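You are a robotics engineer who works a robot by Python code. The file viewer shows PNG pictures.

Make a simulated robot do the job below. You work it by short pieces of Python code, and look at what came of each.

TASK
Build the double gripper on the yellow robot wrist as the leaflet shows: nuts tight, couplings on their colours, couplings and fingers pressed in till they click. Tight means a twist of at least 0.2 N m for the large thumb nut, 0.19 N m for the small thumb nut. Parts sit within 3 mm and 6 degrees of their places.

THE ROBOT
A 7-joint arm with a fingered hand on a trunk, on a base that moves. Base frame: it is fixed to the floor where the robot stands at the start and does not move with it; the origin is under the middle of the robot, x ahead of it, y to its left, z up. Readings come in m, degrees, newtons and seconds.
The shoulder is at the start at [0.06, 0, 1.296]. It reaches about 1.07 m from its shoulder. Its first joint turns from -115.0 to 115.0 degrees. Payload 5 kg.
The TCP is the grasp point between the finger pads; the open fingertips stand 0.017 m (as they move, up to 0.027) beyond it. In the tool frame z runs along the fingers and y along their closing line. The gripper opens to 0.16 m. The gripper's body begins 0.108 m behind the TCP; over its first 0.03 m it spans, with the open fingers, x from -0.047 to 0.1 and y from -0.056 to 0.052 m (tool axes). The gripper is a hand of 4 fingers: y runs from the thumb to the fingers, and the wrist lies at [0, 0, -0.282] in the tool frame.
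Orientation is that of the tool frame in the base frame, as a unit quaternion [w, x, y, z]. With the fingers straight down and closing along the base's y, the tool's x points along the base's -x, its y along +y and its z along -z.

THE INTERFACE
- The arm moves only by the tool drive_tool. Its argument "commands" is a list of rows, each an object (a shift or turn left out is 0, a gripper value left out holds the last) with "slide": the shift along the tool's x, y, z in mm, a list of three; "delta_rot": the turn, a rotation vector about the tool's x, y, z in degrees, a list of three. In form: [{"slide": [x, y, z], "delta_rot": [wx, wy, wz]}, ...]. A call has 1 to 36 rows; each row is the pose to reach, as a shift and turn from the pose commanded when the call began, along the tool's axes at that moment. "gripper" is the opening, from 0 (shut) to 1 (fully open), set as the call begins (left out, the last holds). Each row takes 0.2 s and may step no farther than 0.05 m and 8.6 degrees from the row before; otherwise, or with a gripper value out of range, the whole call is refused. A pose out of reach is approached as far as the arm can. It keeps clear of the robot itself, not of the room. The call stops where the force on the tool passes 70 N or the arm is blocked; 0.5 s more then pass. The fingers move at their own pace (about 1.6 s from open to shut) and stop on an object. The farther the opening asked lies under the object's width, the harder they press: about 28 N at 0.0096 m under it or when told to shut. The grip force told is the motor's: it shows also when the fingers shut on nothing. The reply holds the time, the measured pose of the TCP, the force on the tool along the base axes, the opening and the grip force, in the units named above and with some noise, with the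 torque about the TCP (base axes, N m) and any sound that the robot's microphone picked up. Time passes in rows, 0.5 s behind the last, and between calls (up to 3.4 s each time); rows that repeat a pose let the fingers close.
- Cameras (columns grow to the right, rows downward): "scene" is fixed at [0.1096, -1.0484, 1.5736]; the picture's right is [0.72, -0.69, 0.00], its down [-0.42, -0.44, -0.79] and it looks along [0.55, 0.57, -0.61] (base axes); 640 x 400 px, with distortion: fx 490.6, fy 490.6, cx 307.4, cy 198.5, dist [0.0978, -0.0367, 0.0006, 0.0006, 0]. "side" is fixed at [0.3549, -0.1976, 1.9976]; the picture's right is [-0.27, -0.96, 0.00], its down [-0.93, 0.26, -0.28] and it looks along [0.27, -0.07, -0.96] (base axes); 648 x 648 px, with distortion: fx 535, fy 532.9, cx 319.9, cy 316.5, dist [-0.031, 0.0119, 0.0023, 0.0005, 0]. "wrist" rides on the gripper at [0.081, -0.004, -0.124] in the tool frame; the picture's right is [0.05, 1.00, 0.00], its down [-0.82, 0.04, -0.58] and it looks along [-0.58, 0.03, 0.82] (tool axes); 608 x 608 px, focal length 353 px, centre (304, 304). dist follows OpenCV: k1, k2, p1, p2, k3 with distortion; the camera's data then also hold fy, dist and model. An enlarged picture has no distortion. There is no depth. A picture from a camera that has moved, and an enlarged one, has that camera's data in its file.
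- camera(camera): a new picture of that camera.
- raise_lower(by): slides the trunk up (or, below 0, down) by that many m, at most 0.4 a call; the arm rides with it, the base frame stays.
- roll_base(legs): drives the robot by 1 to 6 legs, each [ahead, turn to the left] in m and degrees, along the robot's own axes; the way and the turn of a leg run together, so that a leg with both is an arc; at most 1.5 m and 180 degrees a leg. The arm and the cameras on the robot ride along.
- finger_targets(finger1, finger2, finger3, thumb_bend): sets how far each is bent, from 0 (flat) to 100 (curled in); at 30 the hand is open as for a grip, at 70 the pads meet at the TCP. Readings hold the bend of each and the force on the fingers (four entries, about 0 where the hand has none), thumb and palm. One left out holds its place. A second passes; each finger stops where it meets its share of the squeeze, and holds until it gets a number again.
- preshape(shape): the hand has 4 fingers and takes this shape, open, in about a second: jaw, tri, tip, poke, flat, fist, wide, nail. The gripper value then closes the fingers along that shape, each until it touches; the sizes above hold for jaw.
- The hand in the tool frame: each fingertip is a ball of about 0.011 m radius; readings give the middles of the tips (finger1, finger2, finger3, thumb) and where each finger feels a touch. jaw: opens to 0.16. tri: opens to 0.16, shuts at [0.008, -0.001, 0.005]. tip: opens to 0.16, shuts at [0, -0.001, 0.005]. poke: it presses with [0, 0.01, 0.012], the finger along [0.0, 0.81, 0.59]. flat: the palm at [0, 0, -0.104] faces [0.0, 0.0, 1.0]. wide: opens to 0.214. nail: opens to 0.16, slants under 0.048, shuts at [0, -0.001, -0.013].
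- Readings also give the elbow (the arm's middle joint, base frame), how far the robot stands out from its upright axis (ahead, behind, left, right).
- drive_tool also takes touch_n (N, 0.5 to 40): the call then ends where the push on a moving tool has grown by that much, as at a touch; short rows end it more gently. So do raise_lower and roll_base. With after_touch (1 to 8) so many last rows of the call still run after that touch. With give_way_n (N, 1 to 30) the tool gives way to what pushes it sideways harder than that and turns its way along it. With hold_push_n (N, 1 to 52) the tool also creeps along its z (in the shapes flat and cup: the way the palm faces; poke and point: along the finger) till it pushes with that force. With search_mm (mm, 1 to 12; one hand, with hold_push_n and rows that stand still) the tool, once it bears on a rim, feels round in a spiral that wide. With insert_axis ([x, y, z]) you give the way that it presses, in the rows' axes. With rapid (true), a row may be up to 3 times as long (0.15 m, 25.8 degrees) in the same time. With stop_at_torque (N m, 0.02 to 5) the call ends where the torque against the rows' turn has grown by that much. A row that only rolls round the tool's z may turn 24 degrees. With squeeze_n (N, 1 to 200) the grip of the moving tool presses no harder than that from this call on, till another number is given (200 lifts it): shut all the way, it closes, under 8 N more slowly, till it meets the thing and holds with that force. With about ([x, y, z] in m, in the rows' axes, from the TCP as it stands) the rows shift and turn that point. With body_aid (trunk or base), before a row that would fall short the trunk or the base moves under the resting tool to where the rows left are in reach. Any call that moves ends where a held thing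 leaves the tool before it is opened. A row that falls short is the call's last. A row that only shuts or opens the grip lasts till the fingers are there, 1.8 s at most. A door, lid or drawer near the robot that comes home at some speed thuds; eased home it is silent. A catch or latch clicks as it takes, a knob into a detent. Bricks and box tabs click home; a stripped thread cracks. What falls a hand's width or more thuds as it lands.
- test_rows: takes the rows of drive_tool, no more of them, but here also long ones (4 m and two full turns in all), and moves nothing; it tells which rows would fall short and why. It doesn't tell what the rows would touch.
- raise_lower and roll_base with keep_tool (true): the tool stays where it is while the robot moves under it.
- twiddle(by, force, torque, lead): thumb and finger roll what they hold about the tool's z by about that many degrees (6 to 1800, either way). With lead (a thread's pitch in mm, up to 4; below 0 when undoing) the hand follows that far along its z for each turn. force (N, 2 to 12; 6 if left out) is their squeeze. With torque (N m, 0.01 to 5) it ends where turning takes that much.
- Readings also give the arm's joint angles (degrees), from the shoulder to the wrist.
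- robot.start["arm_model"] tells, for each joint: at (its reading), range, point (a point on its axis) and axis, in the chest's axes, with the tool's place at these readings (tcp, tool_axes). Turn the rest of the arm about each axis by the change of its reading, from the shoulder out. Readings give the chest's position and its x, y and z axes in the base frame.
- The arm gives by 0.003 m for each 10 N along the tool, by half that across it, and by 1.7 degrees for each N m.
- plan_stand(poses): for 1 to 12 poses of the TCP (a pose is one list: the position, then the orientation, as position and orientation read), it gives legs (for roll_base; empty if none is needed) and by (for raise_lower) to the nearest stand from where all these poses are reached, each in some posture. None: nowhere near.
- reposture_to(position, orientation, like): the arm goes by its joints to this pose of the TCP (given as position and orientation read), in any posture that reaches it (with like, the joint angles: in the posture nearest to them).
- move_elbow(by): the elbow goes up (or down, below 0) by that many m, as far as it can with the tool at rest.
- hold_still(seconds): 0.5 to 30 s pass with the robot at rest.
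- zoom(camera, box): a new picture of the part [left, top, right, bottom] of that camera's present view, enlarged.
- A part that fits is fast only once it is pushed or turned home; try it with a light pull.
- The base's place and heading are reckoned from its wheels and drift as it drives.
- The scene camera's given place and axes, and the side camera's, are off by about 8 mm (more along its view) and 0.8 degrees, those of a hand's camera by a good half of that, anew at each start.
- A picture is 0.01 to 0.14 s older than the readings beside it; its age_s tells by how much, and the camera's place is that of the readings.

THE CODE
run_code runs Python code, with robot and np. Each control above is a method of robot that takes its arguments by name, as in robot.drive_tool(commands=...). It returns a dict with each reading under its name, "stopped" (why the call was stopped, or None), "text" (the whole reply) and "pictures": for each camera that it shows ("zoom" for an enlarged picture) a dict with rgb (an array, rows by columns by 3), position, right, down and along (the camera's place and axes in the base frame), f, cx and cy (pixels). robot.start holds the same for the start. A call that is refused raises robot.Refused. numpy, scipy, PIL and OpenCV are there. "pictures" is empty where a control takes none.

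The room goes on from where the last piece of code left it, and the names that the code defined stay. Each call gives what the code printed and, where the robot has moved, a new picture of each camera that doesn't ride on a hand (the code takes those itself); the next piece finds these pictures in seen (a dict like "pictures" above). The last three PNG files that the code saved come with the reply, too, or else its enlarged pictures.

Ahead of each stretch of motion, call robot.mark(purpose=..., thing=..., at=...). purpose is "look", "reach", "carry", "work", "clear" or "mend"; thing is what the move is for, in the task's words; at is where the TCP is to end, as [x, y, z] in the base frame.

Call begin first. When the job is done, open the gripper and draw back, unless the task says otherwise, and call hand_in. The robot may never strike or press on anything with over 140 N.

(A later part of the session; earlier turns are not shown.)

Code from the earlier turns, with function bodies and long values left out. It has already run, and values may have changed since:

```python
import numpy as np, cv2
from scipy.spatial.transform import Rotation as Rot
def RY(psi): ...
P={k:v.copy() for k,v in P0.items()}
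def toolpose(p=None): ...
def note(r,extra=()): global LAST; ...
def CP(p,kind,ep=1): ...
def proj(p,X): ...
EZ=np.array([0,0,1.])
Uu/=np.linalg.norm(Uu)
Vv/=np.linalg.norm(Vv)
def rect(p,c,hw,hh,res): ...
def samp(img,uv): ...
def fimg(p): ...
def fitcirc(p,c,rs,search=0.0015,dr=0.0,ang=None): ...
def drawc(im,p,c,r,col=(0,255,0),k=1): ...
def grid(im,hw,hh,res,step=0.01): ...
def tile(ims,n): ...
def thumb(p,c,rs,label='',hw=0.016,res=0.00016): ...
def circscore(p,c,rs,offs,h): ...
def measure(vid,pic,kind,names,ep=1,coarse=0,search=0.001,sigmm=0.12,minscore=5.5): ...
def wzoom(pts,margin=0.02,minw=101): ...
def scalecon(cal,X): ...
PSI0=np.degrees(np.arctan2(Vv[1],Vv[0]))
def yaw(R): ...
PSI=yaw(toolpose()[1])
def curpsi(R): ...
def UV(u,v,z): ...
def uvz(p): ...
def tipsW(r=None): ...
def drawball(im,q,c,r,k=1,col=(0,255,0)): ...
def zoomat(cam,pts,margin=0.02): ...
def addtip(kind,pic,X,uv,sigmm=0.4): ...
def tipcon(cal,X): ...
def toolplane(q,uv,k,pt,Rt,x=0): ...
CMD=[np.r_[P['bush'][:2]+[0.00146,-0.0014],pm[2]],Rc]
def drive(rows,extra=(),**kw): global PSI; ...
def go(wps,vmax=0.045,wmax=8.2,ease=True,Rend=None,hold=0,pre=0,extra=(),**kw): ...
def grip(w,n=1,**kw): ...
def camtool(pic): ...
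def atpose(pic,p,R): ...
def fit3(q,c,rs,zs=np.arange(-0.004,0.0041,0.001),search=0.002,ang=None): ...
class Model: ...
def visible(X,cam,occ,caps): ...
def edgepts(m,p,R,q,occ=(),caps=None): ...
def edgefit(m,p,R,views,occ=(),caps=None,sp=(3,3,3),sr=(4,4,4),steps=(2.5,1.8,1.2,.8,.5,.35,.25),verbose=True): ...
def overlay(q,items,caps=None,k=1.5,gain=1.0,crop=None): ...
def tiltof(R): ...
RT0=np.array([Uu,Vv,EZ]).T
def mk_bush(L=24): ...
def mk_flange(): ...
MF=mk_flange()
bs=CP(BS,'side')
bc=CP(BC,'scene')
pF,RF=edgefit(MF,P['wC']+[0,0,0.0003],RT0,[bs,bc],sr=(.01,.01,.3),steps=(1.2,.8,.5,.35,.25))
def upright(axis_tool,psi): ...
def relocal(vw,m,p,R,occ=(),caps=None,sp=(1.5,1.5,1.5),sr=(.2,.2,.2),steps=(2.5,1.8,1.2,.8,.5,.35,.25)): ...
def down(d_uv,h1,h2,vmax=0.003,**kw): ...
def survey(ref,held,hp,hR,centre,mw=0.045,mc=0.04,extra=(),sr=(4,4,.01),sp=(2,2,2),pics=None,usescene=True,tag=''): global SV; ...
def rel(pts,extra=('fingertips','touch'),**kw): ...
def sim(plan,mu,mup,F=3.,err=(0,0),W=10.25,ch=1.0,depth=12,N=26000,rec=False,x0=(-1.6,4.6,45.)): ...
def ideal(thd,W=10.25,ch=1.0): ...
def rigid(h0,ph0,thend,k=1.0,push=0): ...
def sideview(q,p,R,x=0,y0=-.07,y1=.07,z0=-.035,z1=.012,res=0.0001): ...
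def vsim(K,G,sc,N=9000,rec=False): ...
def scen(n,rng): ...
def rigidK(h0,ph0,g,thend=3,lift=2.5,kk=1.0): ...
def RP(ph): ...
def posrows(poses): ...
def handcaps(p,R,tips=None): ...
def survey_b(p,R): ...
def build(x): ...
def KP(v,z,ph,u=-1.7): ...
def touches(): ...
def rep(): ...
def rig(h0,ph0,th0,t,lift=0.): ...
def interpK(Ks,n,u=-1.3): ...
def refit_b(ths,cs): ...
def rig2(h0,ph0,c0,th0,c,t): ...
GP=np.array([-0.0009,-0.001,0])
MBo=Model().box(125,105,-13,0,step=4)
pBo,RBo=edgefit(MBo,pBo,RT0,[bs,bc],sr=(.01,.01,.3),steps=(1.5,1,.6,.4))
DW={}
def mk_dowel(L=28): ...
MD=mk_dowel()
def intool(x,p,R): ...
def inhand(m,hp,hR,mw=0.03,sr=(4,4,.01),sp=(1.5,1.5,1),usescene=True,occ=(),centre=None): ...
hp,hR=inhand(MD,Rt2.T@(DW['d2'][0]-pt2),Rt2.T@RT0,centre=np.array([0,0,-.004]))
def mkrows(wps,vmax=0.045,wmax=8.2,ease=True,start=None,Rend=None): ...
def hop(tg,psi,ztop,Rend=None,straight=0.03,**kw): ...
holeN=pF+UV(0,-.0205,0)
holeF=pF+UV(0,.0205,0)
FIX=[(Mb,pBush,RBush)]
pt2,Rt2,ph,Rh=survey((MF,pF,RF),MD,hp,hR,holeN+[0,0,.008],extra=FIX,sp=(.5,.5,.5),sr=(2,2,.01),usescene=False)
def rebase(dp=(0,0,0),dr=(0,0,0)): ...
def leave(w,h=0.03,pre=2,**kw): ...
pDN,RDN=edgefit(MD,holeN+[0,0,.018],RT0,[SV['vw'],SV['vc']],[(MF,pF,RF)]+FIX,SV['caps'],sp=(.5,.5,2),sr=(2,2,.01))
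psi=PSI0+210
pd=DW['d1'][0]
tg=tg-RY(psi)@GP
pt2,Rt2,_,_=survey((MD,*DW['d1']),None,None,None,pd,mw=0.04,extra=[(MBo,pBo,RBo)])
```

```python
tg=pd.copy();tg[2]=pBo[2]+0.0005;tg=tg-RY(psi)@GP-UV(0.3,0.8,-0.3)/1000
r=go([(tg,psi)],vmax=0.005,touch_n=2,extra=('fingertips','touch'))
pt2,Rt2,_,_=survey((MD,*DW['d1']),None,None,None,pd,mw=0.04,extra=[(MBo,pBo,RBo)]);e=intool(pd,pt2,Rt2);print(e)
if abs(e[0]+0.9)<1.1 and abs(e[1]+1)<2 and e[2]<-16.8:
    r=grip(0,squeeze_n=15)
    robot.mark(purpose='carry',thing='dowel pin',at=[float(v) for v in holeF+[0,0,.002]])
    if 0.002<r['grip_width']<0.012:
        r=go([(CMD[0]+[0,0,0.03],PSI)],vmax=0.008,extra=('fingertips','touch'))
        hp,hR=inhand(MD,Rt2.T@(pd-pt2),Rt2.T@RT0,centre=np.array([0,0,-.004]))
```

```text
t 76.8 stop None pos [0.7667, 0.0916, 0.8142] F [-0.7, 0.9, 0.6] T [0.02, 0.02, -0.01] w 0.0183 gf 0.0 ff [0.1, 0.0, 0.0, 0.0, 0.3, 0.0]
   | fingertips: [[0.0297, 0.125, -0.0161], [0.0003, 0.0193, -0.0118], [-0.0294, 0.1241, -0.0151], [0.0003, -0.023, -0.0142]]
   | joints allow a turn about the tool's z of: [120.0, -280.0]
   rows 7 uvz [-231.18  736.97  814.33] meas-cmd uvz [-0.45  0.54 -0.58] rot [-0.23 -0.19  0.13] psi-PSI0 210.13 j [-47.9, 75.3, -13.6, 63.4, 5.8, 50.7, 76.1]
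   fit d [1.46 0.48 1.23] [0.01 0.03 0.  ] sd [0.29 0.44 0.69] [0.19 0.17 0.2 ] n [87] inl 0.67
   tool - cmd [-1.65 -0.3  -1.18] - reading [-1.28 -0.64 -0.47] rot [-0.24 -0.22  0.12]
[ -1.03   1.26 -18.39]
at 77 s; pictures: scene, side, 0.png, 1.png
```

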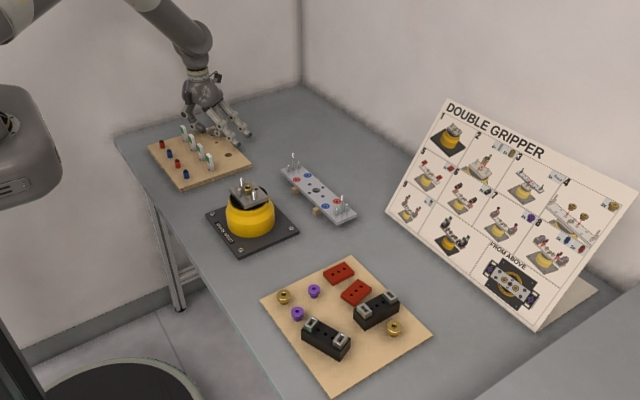

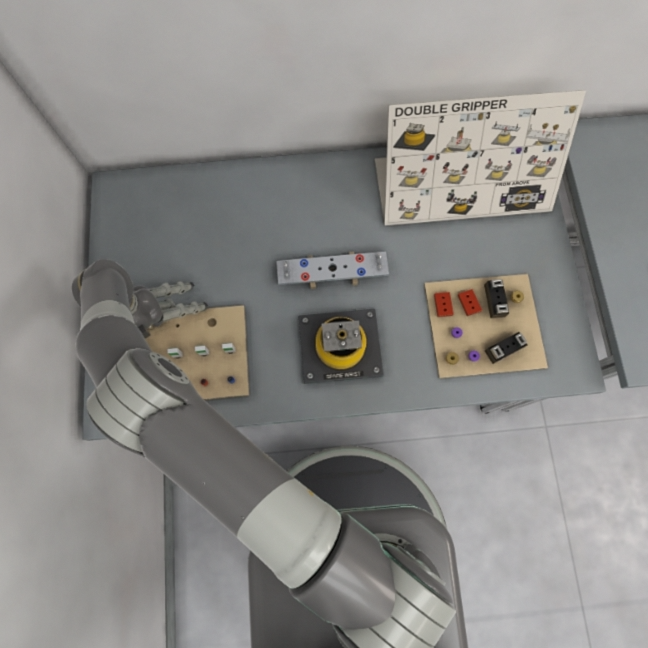

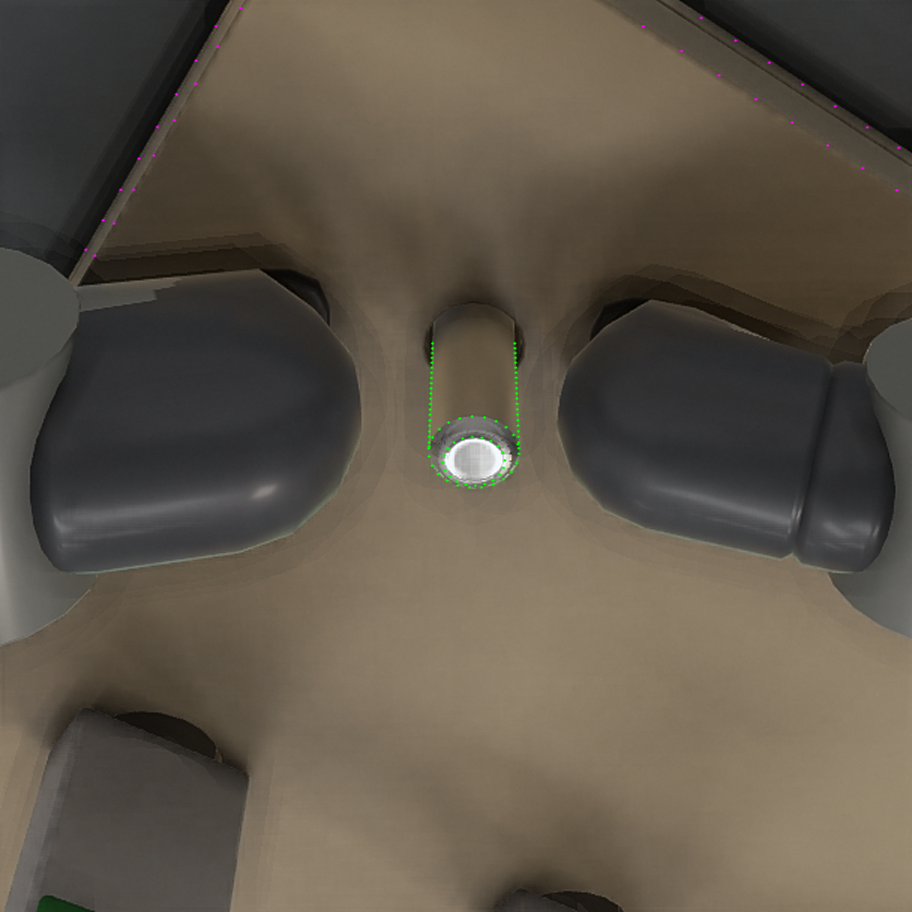

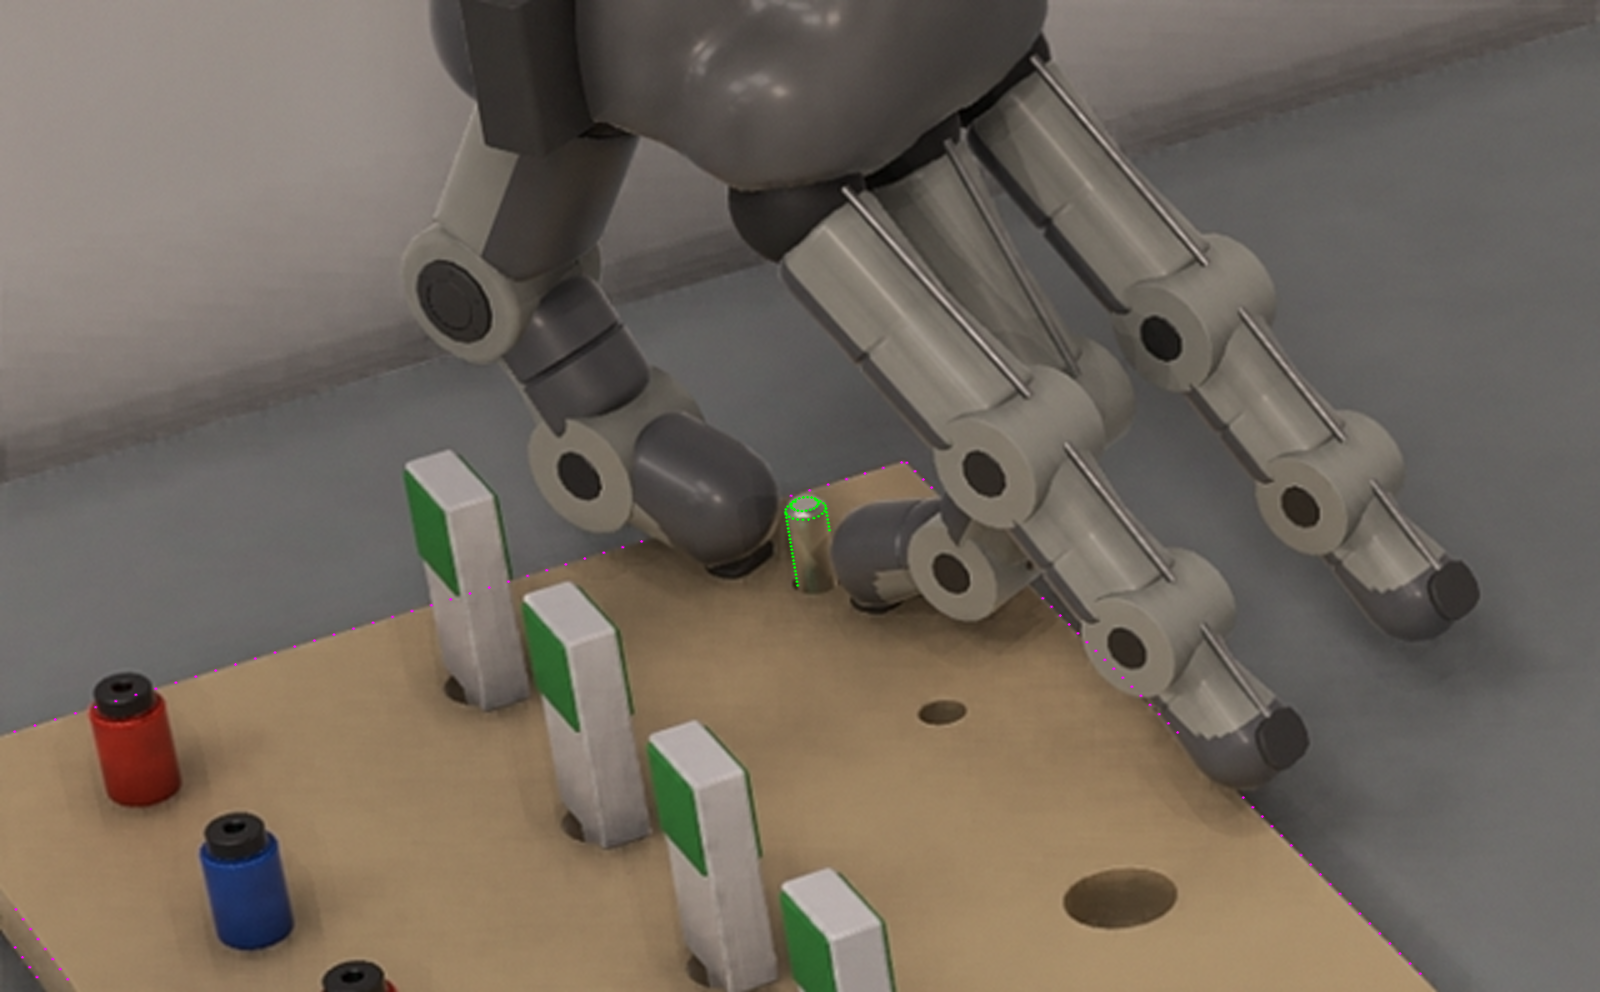

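```python
r=grip(0,squeeze_n=15)
robot.mark(purpose='carry',thing='dowel pin',at=[float(v) for v in holeF+[0,0,.002]])
if 0.002<r['grip_width']<0.012:
    r=go([(CMD[0]+[0,0,0.03],PSI)],vmax=0.008,extra=('fingertips','touch'))
    hp,hR=inhand(MD,np.array([-.001,0,-.0183]),Rt2.T@RT0,centre=np.array([0,0,-.004]))
```

```text
t 78.3 stop None pos [0.7679, 0.0932, 0.8131] F [0.3, -2.9, 2.0] T [-0.33, -0.07, 0.04] w 0.0046 gf 14.9 ff [0.0, 12.1, 2.6, 0.0, 11.7, 0.0]
   | mean force: [0.1, -0.5, 0.88]
   | fingertips: [[0.0299, 0.1112, -0.0038], [0.0, 0.011, -0.0133], [-0.0299, 0.1173, -0.0075], [-0.0002, -0.0145, -0.0152]]
   | touch: [-, [-0.0005, 0.0029, -0.0139], [-0.0297, 0.117, 0.0007], [0.0003, -0.0041, -0.015]]
   | joints allow a turn about the tool's z of: [120.0, -280.0]
   rows 1 uvz [-231.6   737.29  814.79] meas-cmd uvz [-0.86  0.87 -0.12] rot [-0.03 -0.45  0.07] psi-PSI0 210.07 j [-48.1, 75.4, -13.9, 63.3, 5.6, 50.9, 76.3]
t 79.9 stop None pos [0.7679, 0.0917, 0.8431] F [0.6, 0.3, 0.0] T [0.01, -0.01, 0.0] w 0.0042 gf 15.5 ff [0.0, 11.6, 0.0, 0.1, 11.9, 0.0]
   | fingertips: [[0.0299, 0.0949, 0.0046], [0.0, 0.011, -0.0133], [-0.0295, 0.0952, 0.0034], [-0.0002, -0.0145, -0.0152]]
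   | touch: [-, [0.0, 0.0033, -0.0132], -, [0.0005, -0.0041, -0.014]]
   | joints allow a turn about the tool's z of: [130.0, -280.0]
   rows 6 uvz [-231.01  736.25  842.75] meas-cmd uvz [-0.28 -0.17 -2.16] rot [-0.17 -0.31  0.09] psi-PSI0 210.09 j [-48.2, 71.7, -14.0, 66.2, 5.3, 51.7, 75.5]
   fit d [ 0.25 -1.04  0.09] [-0.57  1.68 -0.  ] sd [0.39 0.51 0.76] [0.47 0.54 0.01] n [39] inl 0.72
   fit d [ 0.11 -0.31 -0.29] [-0. -0. -0.] sd [0.98 0.37 0.63] [0.01 0.01 0.01] n [56] inl 0.84
   fit d [ 0.34 -0.96  0.11] [-0.23  0.2  -0.  ] sd [0.26 0.16 0.14] [0.43 0.63 0.01] n [37, 56] inl 0.81
   fit d [ 0.04 -0.01  0.02] [-0. -0. -0.] sd [0.98 0.37 0.62] [0.01 0.01 0.01] n [56] inl 0.84
   fit d [ 0.34 -0.95  0.11] [-0.01  0.01 -0.  ] sd [0.26 0.16 0.14] [0.43 0.63 0.01] n [37, 56] inl 0.81
   in tool [ -2.    -0.18 -18.4 ] axis in tool deg [-0.57  2.11] tilt uv [1.8  0.73]
at 80 s; pictures: scene, side, 0.png, 1.png
```

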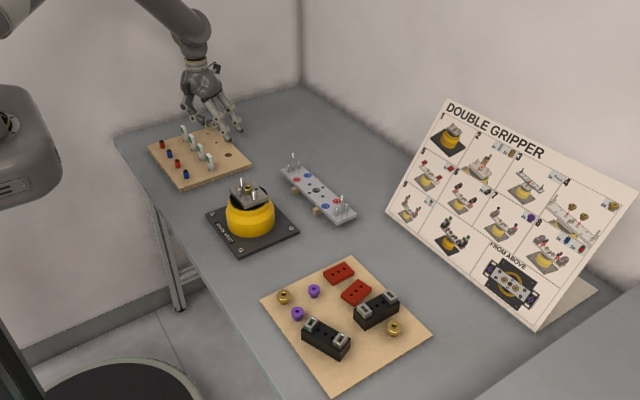

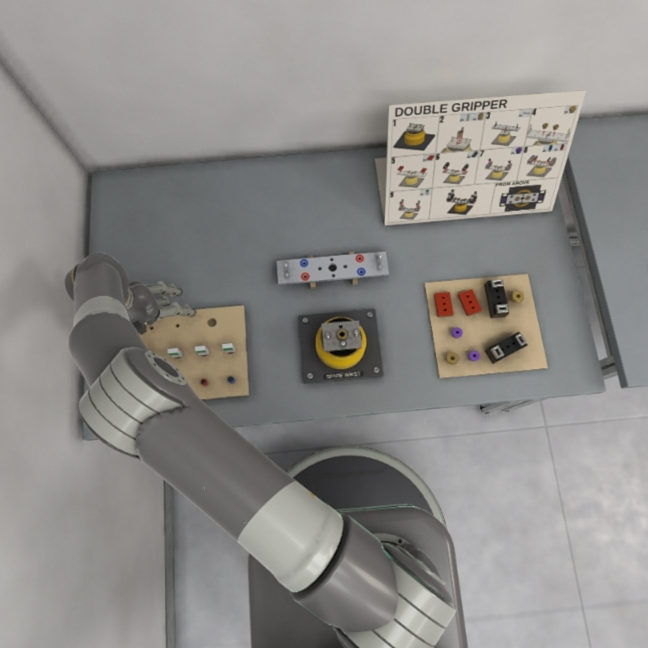

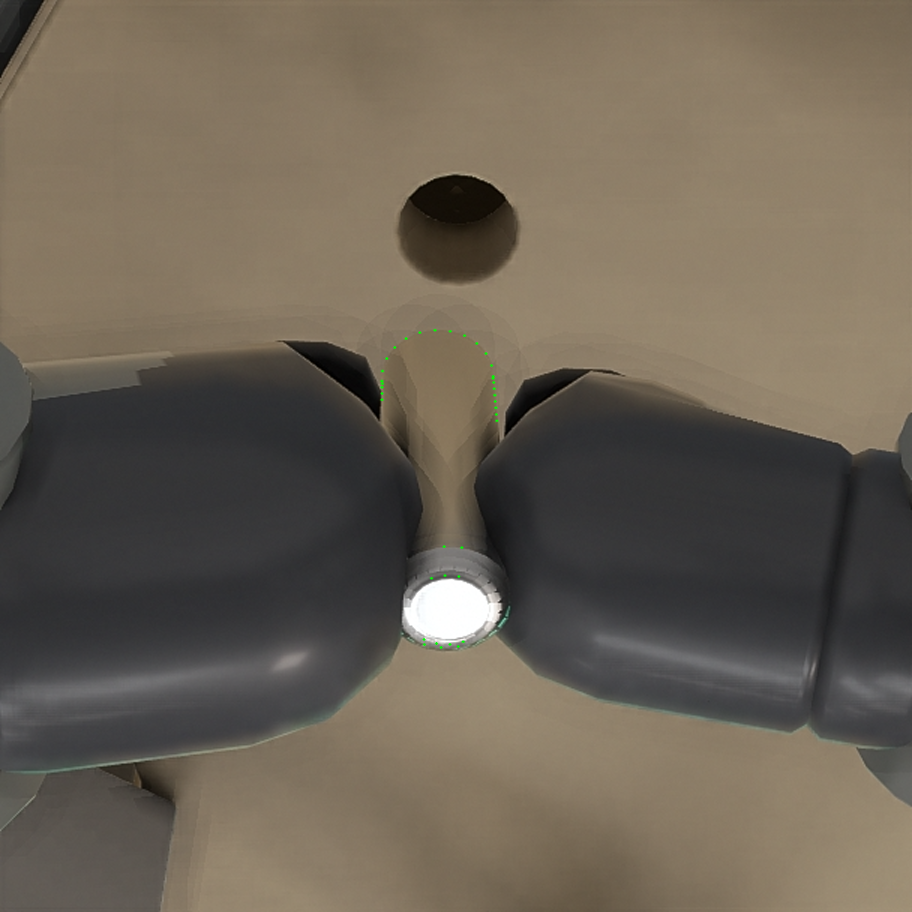

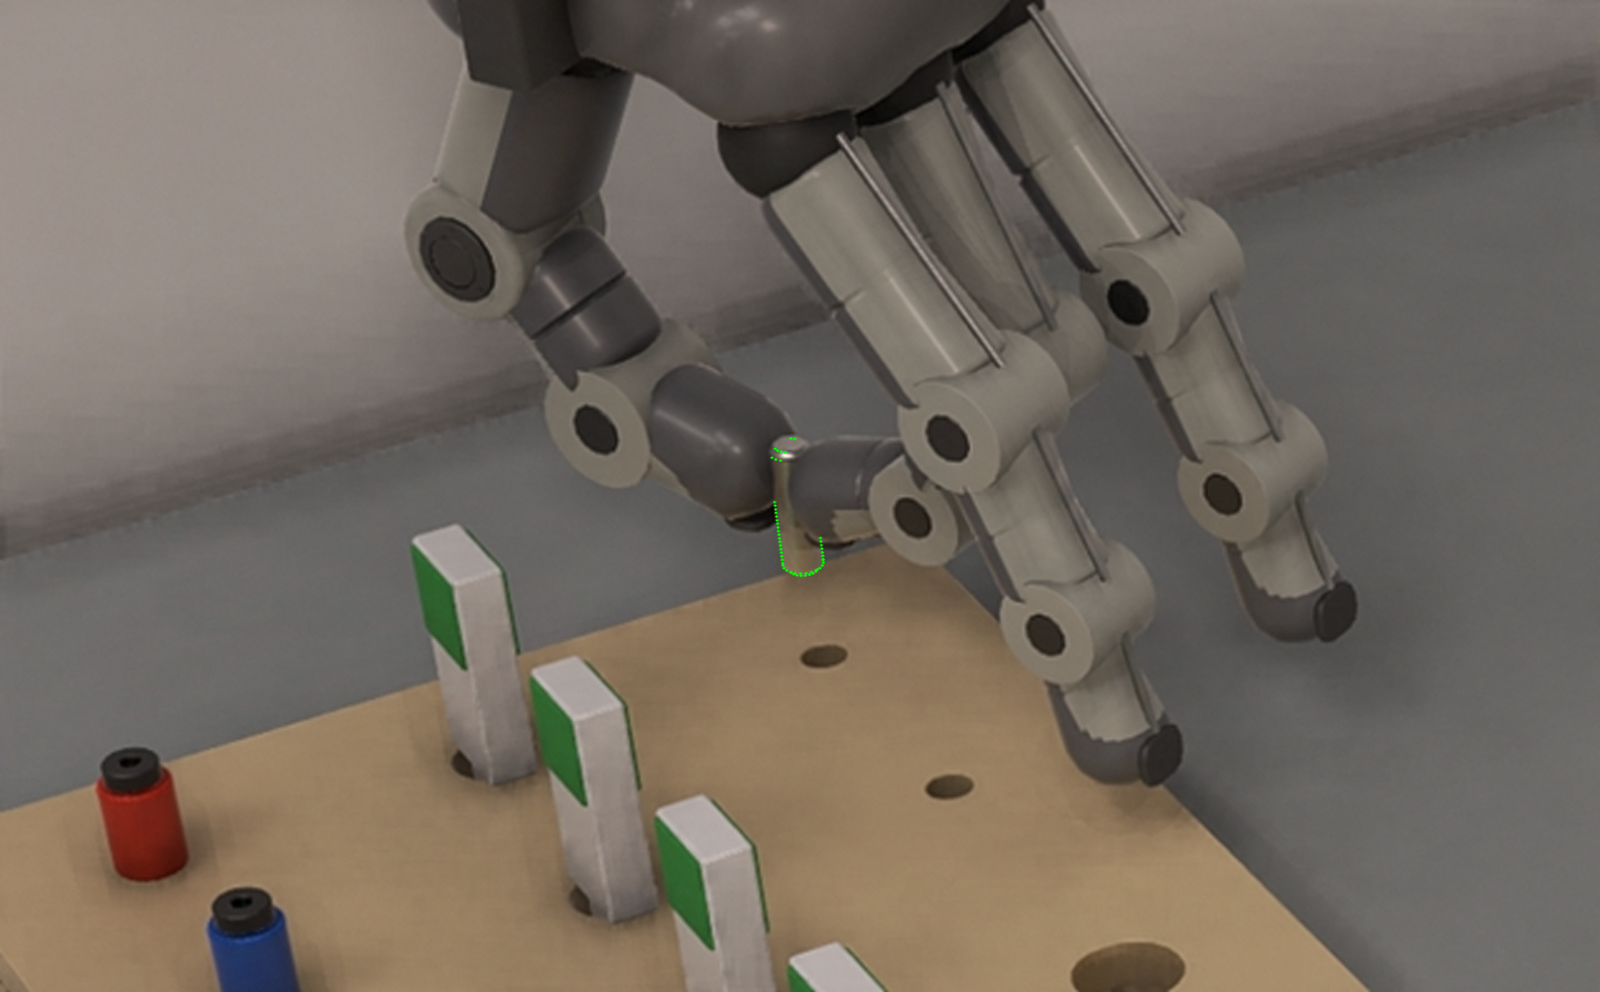

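```python
def hop(tg,psi,ztop,Rend=None,straight=0.03,tail=0.007,vmax=0.045,wmax=8.2,pre=0,extra=(),first=None,**kw):
    c0=CMD[0].copy();t1=tg+[0,0,tail]
    wps=[(np.r_[c0[:2],max(ztop,c0[2]+0.005)],PSI),(np.r_[tg[:2],ztop],psi)]
    if first: wps=[(c0+[0,0,first],PSI)]+wps
    if straight:wps.append((t1+[0,0,min(straight,(ztop-t1[2])*0.6)],psi))
    rows=mkrows(wps+[(t1,psi)],vmax,wmax,True,start=tuple(CMD),Rend=Rend)
    if tail:
        dz=CMD[1].T@EZ*tail*1000
        rows+=[dict(slide=(np.array(rows[-1]['slide'])-dz*f).round(2).tolist(),delta_rot=rows[-1]['delta_rot']) for f in(.4,.75,1)]
    rows=[dict(slide=[0,0,0])]*pre+rows
    assert len(rows)<=36,len(rows)
    return drive(rows,extra,**kw)
psi=PSI0+176;Re=upright(hR[:,2],psi);foot=hp+hR@[0,0,-.028];tg=holeF+[0,0,0.003]-Re@foot
r=hop(tg,psi,0.975,Re,extra=('fingertips','touch'))
pt2,Rt2,ph,Rh=survey((MF,pF,RF),MD,hp,hR,pF+[0,0,.008],extra=FIX,sp=(.3,.3,.3),sr=(1,1,.01),usescene=False)
print('foot',uvz(ph+Rh@[0,0,-.028]-holeF)*1000)
```

```text
t 83.9 stop None pos [0.6284, -0.3229, 0.9109] F [0.4, -0.1, -0.1] T [0.01, 0.01, 0.0] w 0.0038 gf 15.2 ff [0.0, 12.6, 0.0, 0.0, 12.6, 0.0]
   | fingertips: [[0.0299, 0.0949, 0.0046], [0.0, 0.011, -0.0133], [-0.0295, 0.0952, 0.0034], [-0.0002, -0.0145, -0.0152]]
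   | touch: [-, [0.0003, 0.0025, -0.0129], -, [0.0001, -0.004, -0.0147]]
   | joints allow a turn about the tool's z of: [150.0, -310.0]
   rows 19 uvz [200.52 676.85 911.27] meas-cmd uvz [ 0.41 -1.46 -1.44] rot [-0.01 -0.11 -0.03] psi-PSI0 175.98 j [-18.1, 45.2, -18.5, 117.2, 22.6, 26.1, 64.2]
   fit d [-0.29  0.65 -0.16] [-0.26  0.14  0.06] sd [0.04 0.07 0.11] [0.09 0.12 0.08] n [226] inl 0.79
   tool - cmd [ 1.11 -1.32 -0.25] - reading [-0.54 -0.09  1.57] rot [ 0.25 -0.25 -0.09]
   fit d [-0.02  0.06  0.01] [ 0.17  0.71 -0.  ] sd [0.21 0.19 0.24] [0.36 0.44 0.01] n [37] inl 0.73
   in tool [ -1.93  -0.17 -18.41] tilt uv [ 0.24 -0.79] yaw -34.2
foot [ 0.9253 -0.9535  2.7477]
at 84 s; pictures: scene, side, 0.png, 1.png
```

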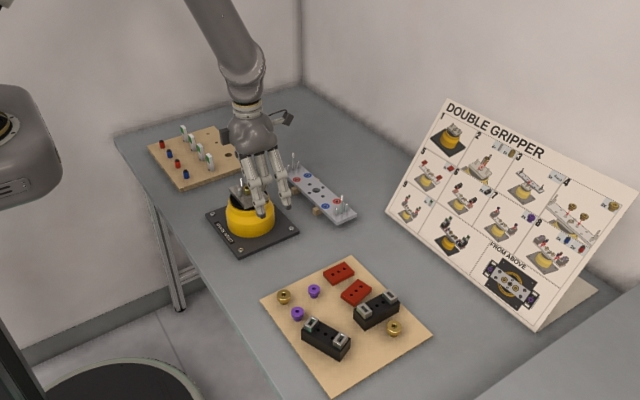

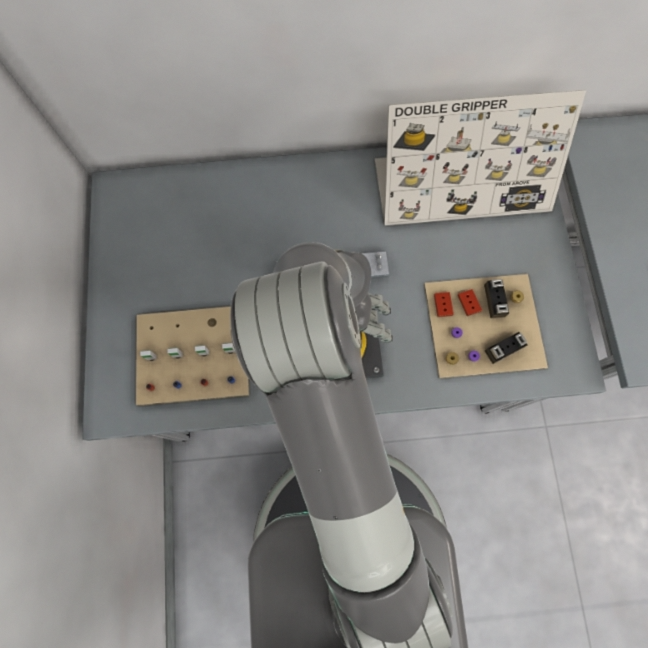

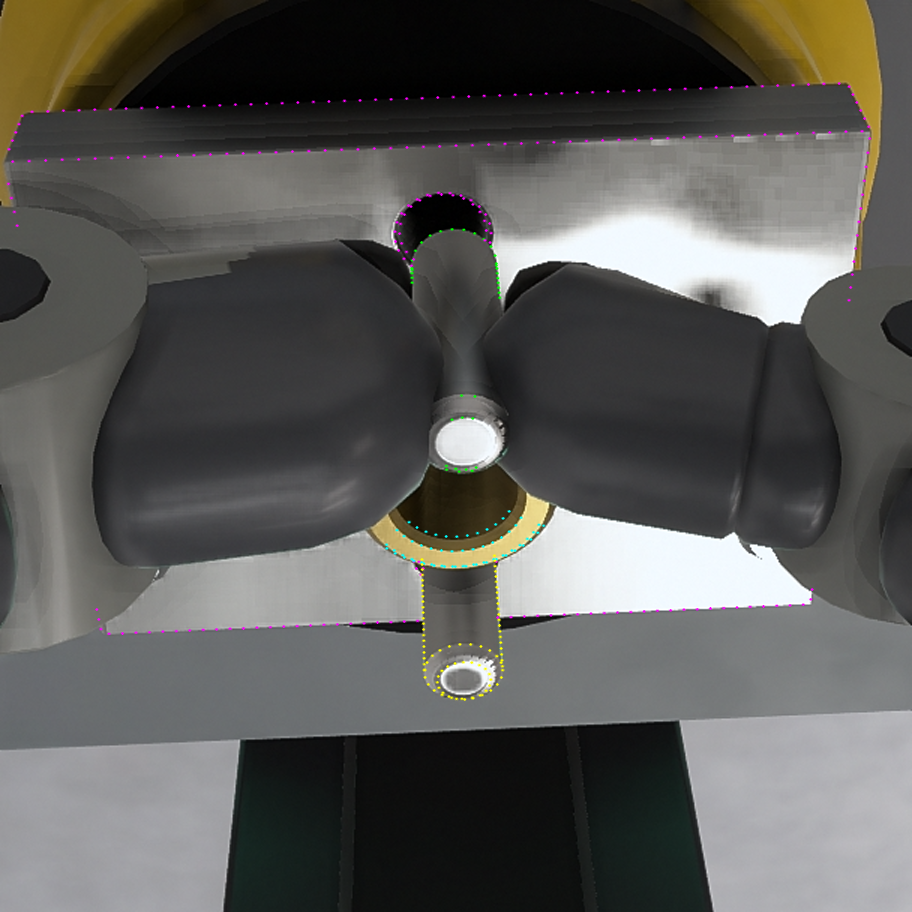

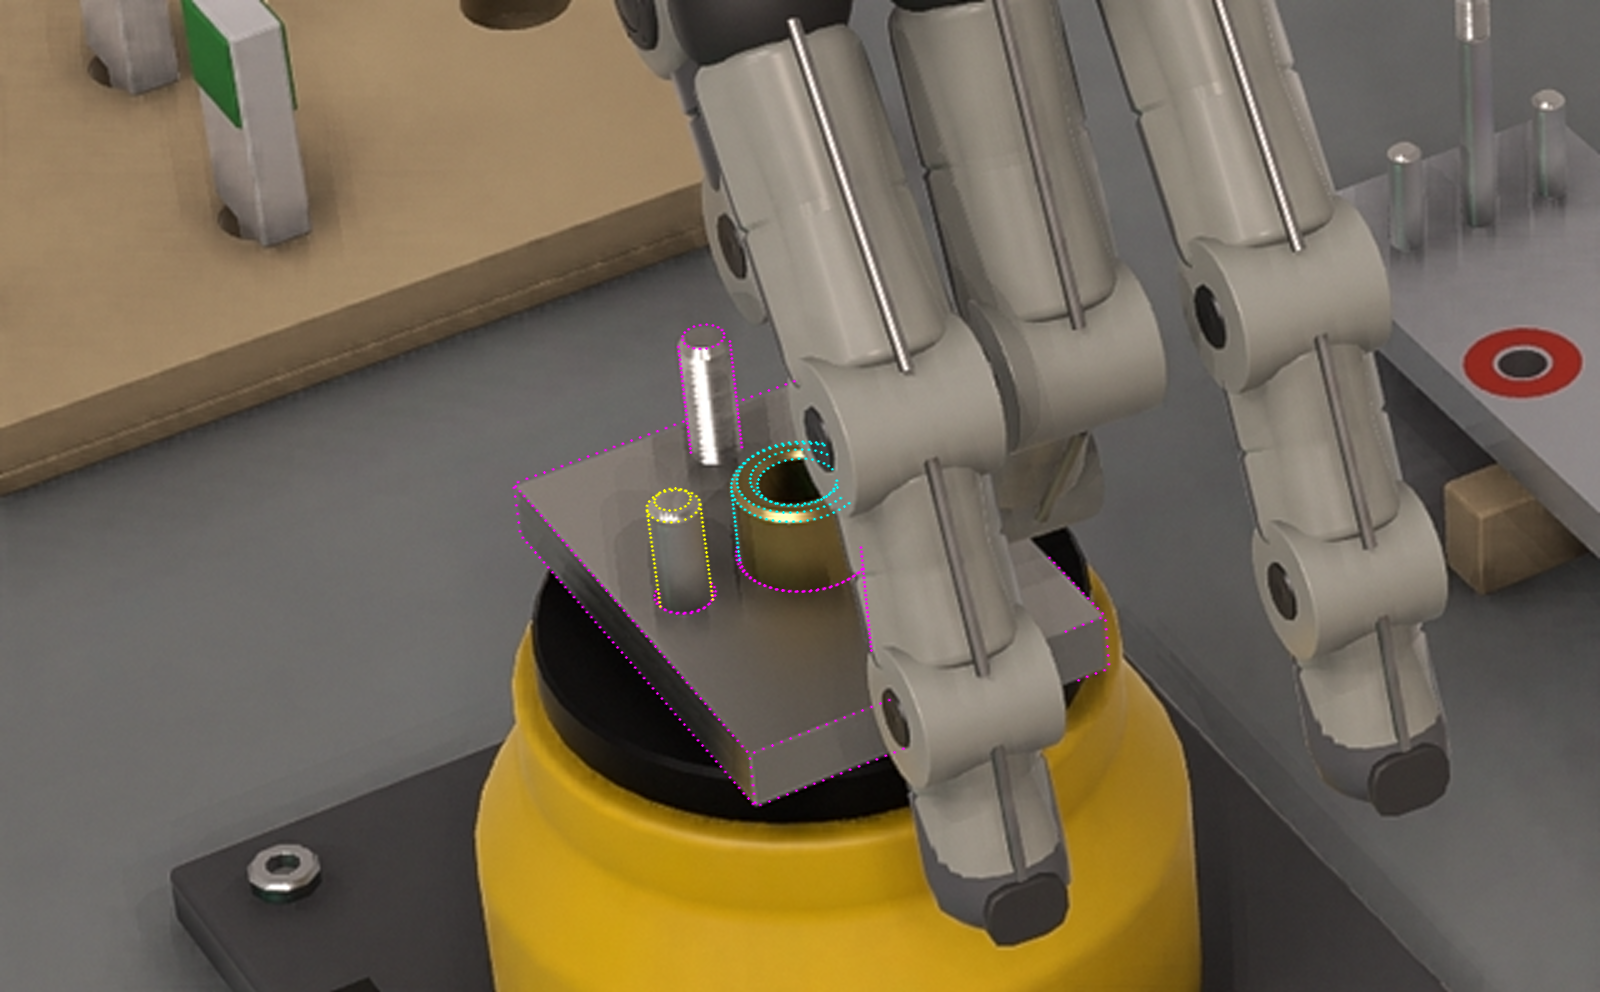

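```python
def insert(foot,depth,gain=0.55,step=1.4,touch=5,**kw):
    du,dv=-gain*foot[0],-gain*foot[1];h=foot[2];tot=h+depth
    pts=[(du*.6,dv*.6,-h*.25),(du,dv,-h*.6)]+[(du,dv,-z) for z in np.linspace(h*.6,tot,int(np.ceil((tot-h*.6)/step))+1)[1:]]
    return rel(pts,touch_n=touch,**kw)
r=insert((0.93,-0.95,2.75),8.3)
pt2,Rt2,ph,Rh=survey((MF,pF,RF),MD,hp,hR,pF+[0,0,.008],extra=FIX,sp=(.5,.5,.5),sr=(2,2,.01),usescene=False)
ft=uvz(ph+Rh@[0,0,-.028]-holeF)*1000;print('foot',ft)
if ft[2]<-6 and not r['stopped']:
    robot.mark(purpose='clear',thing='dowel pin',at=[float(v) for v in CMD[0]+[0,0,.03]])
    r=leave(0.018)
    pt2,Rt2,_,_=survey((MF,pF,RF),None,None,None,pF+[0,0,.008],extra=FIX+[(MD,holeF+[0,0,.018],RT0)],mw=0.05)
    pDF,RDF=edgefit(MD,holeF+[0,0,.018],RT0,[SV['vw'],SV['vc']],[(MF,pF,RF)]+FIX,SV['caps'],sp=(.5,.5,2),sr=(2,2,.01));print(uvz(pDF-holeF)*1000,tiltof(RDF))
```

```text
t 86.0 stop None pos [0.6293, -0.3211, 0.9002] F [-0.9, -1.4, 0.5] T [0.01, 0.01, 0.04] w 0.0042 gf 15.2 ff [0.1, 13.3, 0.0, 0.0, 12.1, 0.0]
   | fingertips: [[0.0299, 0.0949, 0.0046], [0.0, 0.011, -0.0133], [-0.0295, 0.0952, 0.0034], [-0.0002, -0.0145, -0.0152]]
   | touch: [-, [0.0005, 0.0036, -0.0134], -, [0.0002, -0.0043, -0.0152]]
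   | joints allow a turn about the tool's z of: [150.0, -310.0]
   rows 9 uvz [200.63 679.46 900.07] meas-cmd uvz [ 1.03  0.63 -1.6 ] rot [-0.   -0.27  0.  ] psi-PSI0 176.01 j [-17.8, 46.7, -17.8, 116.4, 23.3, 25.2, 64.2]
   cmd moved [ -0.51   0.52 -11.05] reading uvz [199.8 677.6 900.2]
   fit d [-0.03 -0.52 -0.16] [-0.04  0.02  0.12] sd [0.04 0.08 0.1 ] [0.08 0.09 0.07] n [271] inl 0.7
   tool - cmd [ 0.19 -0.08 -0.16] - reading [-0.04  1.11  1.31] rot [ 0.03 -0.29 -0.12]
   fit d [ 0.04  0.29 -0.19] [ 1.16 -0.22 -0.  ] sd [0.3  0.29 0.39] [1.41 1.17 0.01] n [13] inl 0.46
   in tool [ -1.76  -0.01 -18.21] tilt uv [-1.13 -0.86] yaw -34.24
foot [ 0.3276  1.0732 -8.3927]
t 88.7 stop None pos [0.6297, -0.3197, 0.9313] F [0.9, -0.6, 1.0] T [0.03, -0.03, 0.02] w 0.0182 gf 0.1 ff [0.0, 0.0, 0.1, 0.0, 0.0, 0.0]
   | fingertips: [[0.0306, 0.1251, -0.015], [-0.0011, 0.0198, -0.0116], [-0.0299, 0.1252, -0.0149], [0.0008, -0.0222, -0.0144]]
   | joints allow a turn about the tool's z of: [160.0, -300.0]
   rows 7 uvz [199.79 678.31 930.94] meas-cmd uvz [ 0.19 -0.52 -0.72] rot [ 0.08 -0.19 -0.06] psi-PSI0 175.95 j [-19.8, 42.8, -20.3, 117.7, 21.0, 28.6, 64.5]
   fit d [-0.99 -0.52 -0.23] [-0.12  0.02  0.09] sd [0.03 0.07 0.12] [0.1  0.16 0.08] n [240] inl 0.88
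   tool - cmd [ 0.41 -0.08  0.49] - reading [1.62 0.98 0.86] rot [ 0.2  -0.21 -0.15]
   fit d [ 0.05 -0.05  0.57] [-0.16  0.26  0.  ] sd [0.05 0.29 0.48] [1.06 0.28 0.01] n [94, 18] inl 0.62
[ 0.0513 -0.0495 18.5728] [0.26 0.16]
at 89 s; pictures: scene, side, 0.png, 1.png
```

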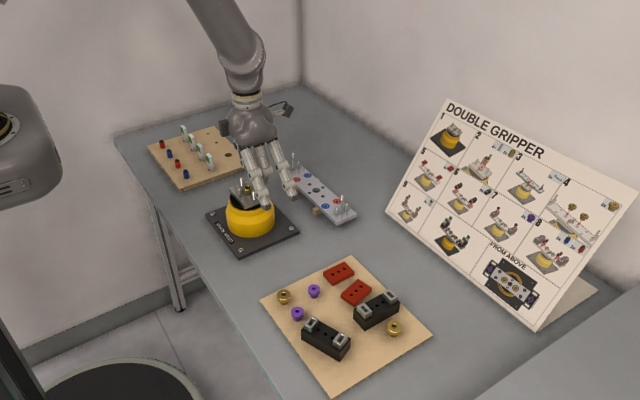

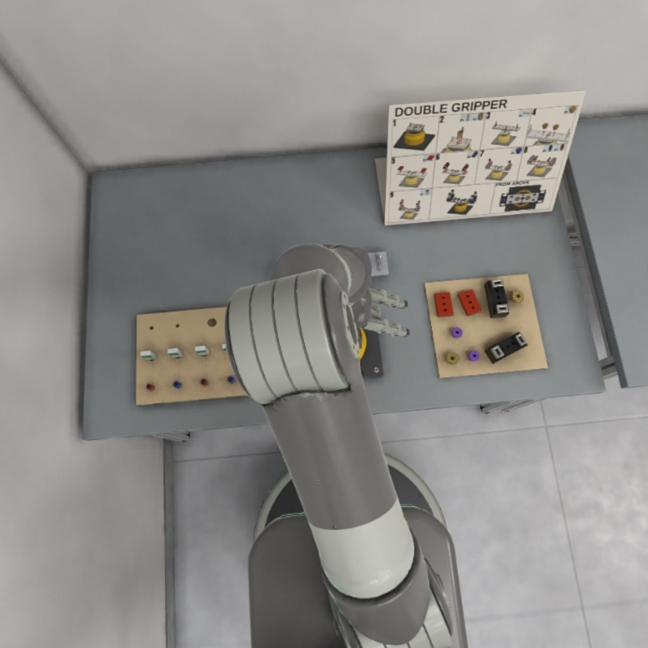

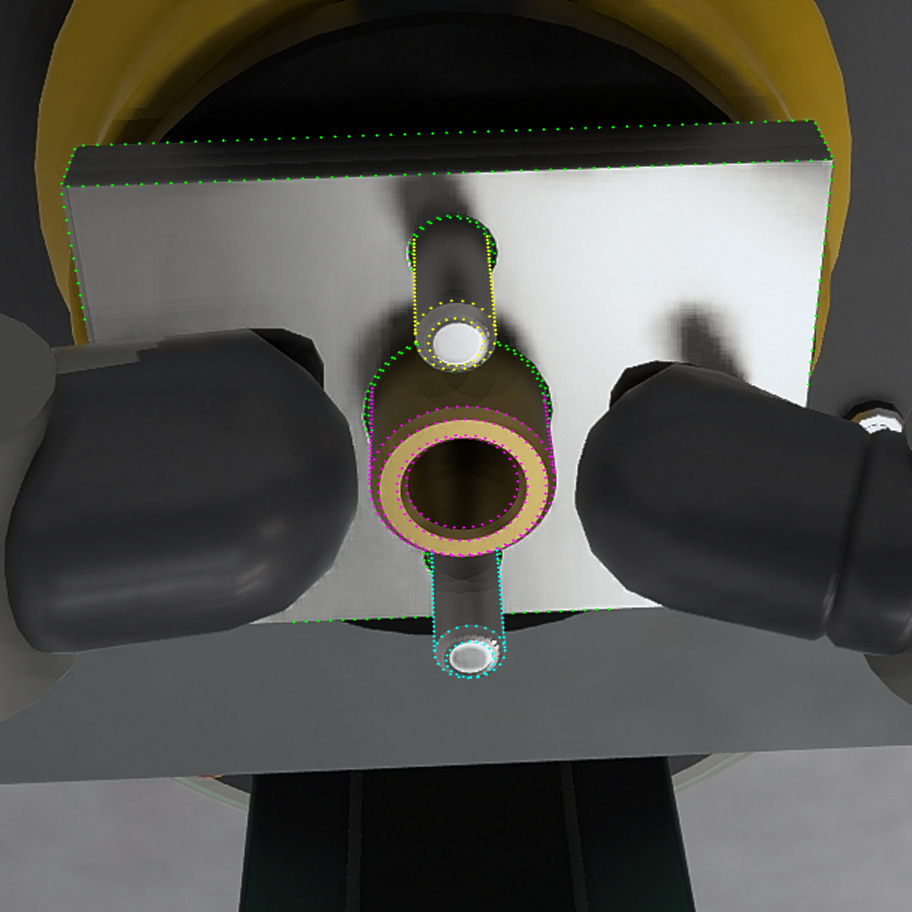

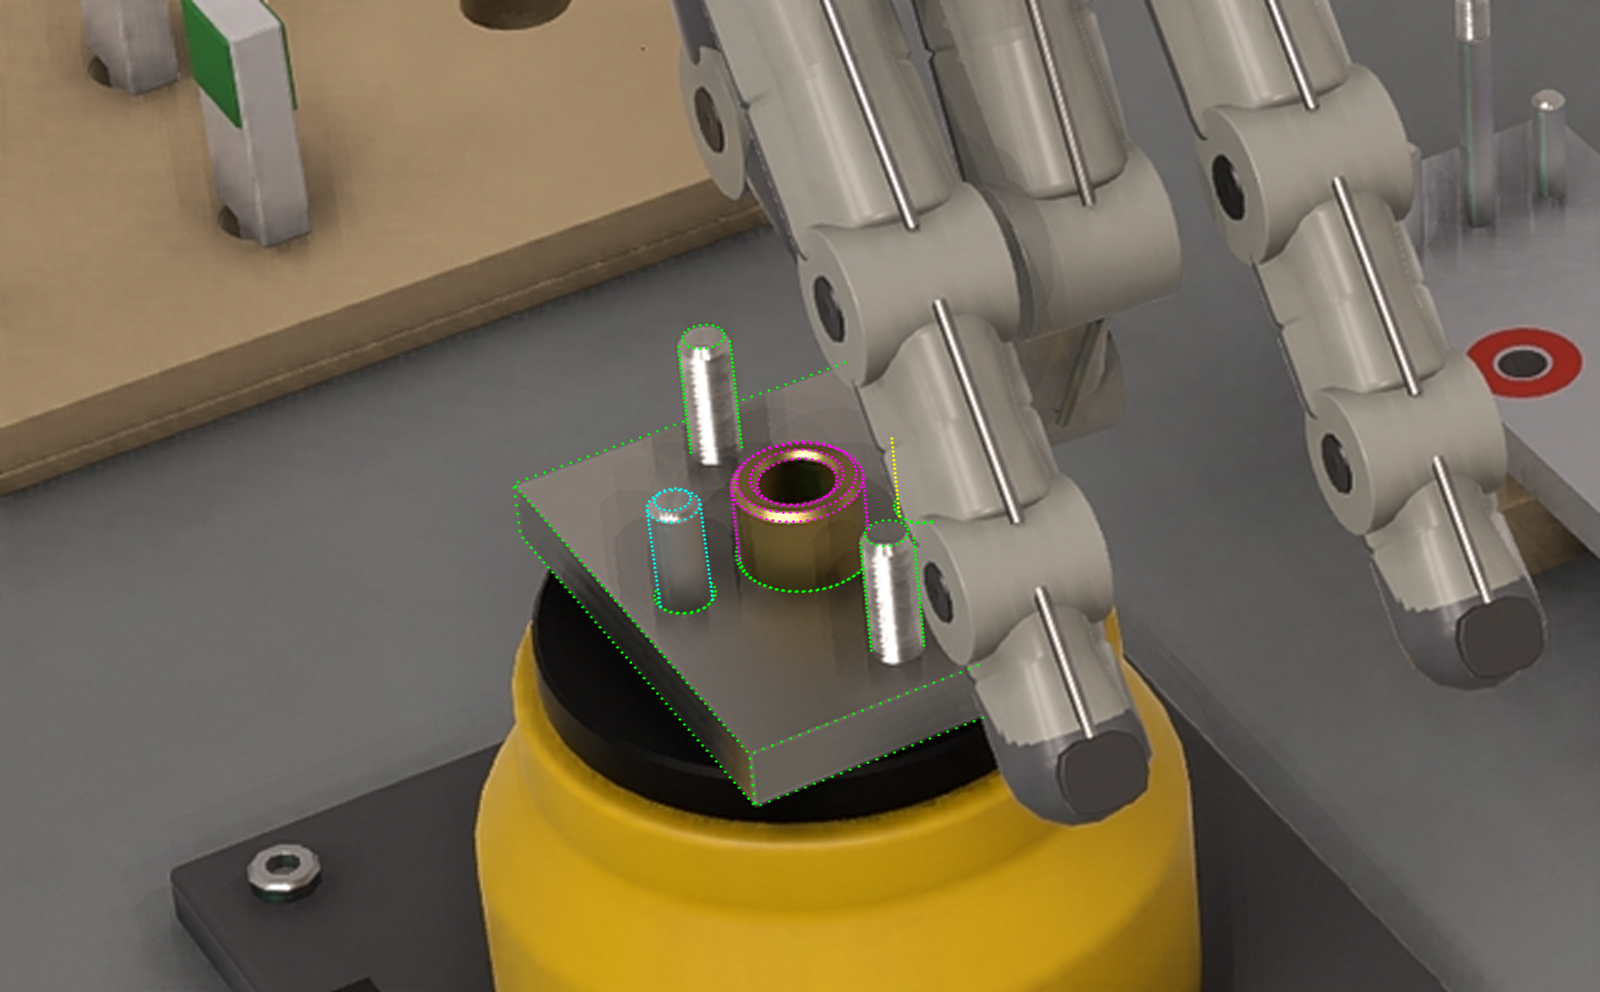

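```python
FIX.append((MD,pDF,RDF))
def mk_plate(pins=True):
    m=Model().box(130,29,-10,0,step=3)
    for (x,y,rr) in[(0,0,10.28),(30,0,4.53),(-30,0,4.53),(0,20.5,4.33),(0,-20.5,4.33)]: m.circle(rr,0,(x,y)).hole(rr,-11,1,(x,y))
    for a in(-1,1):
        for b in(-1,1): m.circle(10.28,0,(66*a,17*b)).circle(4.2,0,(66*a,17*b)).hole(4.2,-11,1,(66*a,17*b))
        if pins:
            m.cyl(3,0,50,(108*a,0))
            for b in(-1,1): m.cyl(3,0,19,(108*a,15*b))
    return m
MP=mk_plate()
pP,RP_=edgefit(MP,P['pC'],RT0,[bs,bc],sr=(.2,.2,.3),steps=(1.2,.8,.5,.35,.25));print(uvz(pP),tiltof(RP_),np.degrees(np.arctan2(RP_[:,0]@Vv,RP_[:,0]@Uu)))
psi=PSI0+270;tg=pP+[0,0,0.0012]-RY(psi)@GP
robot.mark(purpose='reach',thing='adapter plate',at=[float(v) for v in tg])
r=note(robot.preshape(shape='jaw'))
r=hop(tg+[0,0,0.028],psi,0.965,gripper=0.074/0.16,extra=('fingertips',))
pt2,Rt2,_,_=survey((MP,pP,RP_),None,None,None,pP,mw=0.085,mc=0.1);print(intool(pP,pt2,Rt2))
```

```text
fit d [-0.07  0.04  0.03] [ 0.05 -0.07  0.  ] sd [0.02 0.03 0.04] [0.07 0.03 0.02] n [1200, 1242] inl 0.95
[0.1989 0.8412 0.828 ] [-0.07 -0.05] 0.0005398440786696611
t 89.6 stop None pos [0.6295, -0.3197, 0.9311] F [1.0, -0.4, -0.4] T [0.01, 0.0, 0.0] w 0.1576 gf 0.1 ff [0.0, 0.0, 0.0, 0.0, 0.1, 0.1]
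t 93.9 stop None pos [0.792, -0.3481, 0.8554] F [0.1, 0.2, -0.1] T [0.05, 0.02, -0.01] w 0.074 gf 0.0 ff [0.0, 0.0, 0.0, 0.0, 0.0, 0.1]
   | fingertips: [[0.0304, 0.0465, 0.0058], [0.0005, 0.0481, 0.0059], [-0.0293, 0.0469, 0.0059], [-0.0001, -0.05, 0.0038]]
   | joints allow a turn about the tool's z of: [240.0, -190.0]
   rows 20 uvz [198.07 842.16 857.99] meas-cmd uvz [0.1  0.   0.81] rot [-0.21 -0.35  0.07] psi-PSI0 270.07 j [-0.4, 63.3, 0.8, 80.8, -12.4, 41.8, -9.6]
   fit d [ 0.57  0.52 -0.21] [-0.09  0.01 -0.02] sd [0.05 0.02 0.1 ] [0.13 0.07 0.02] n [742] inl 0.97
   tool - cmd [-1.34 -0.39 -0.28] - reading [ 0.19 -0.75  1.5 ] rot [-0.12 -0.36  0.1 ]
[-2.05 -0.56 28.94]
at 94 s; pictures: scene, side, 0.png, 1.png
```

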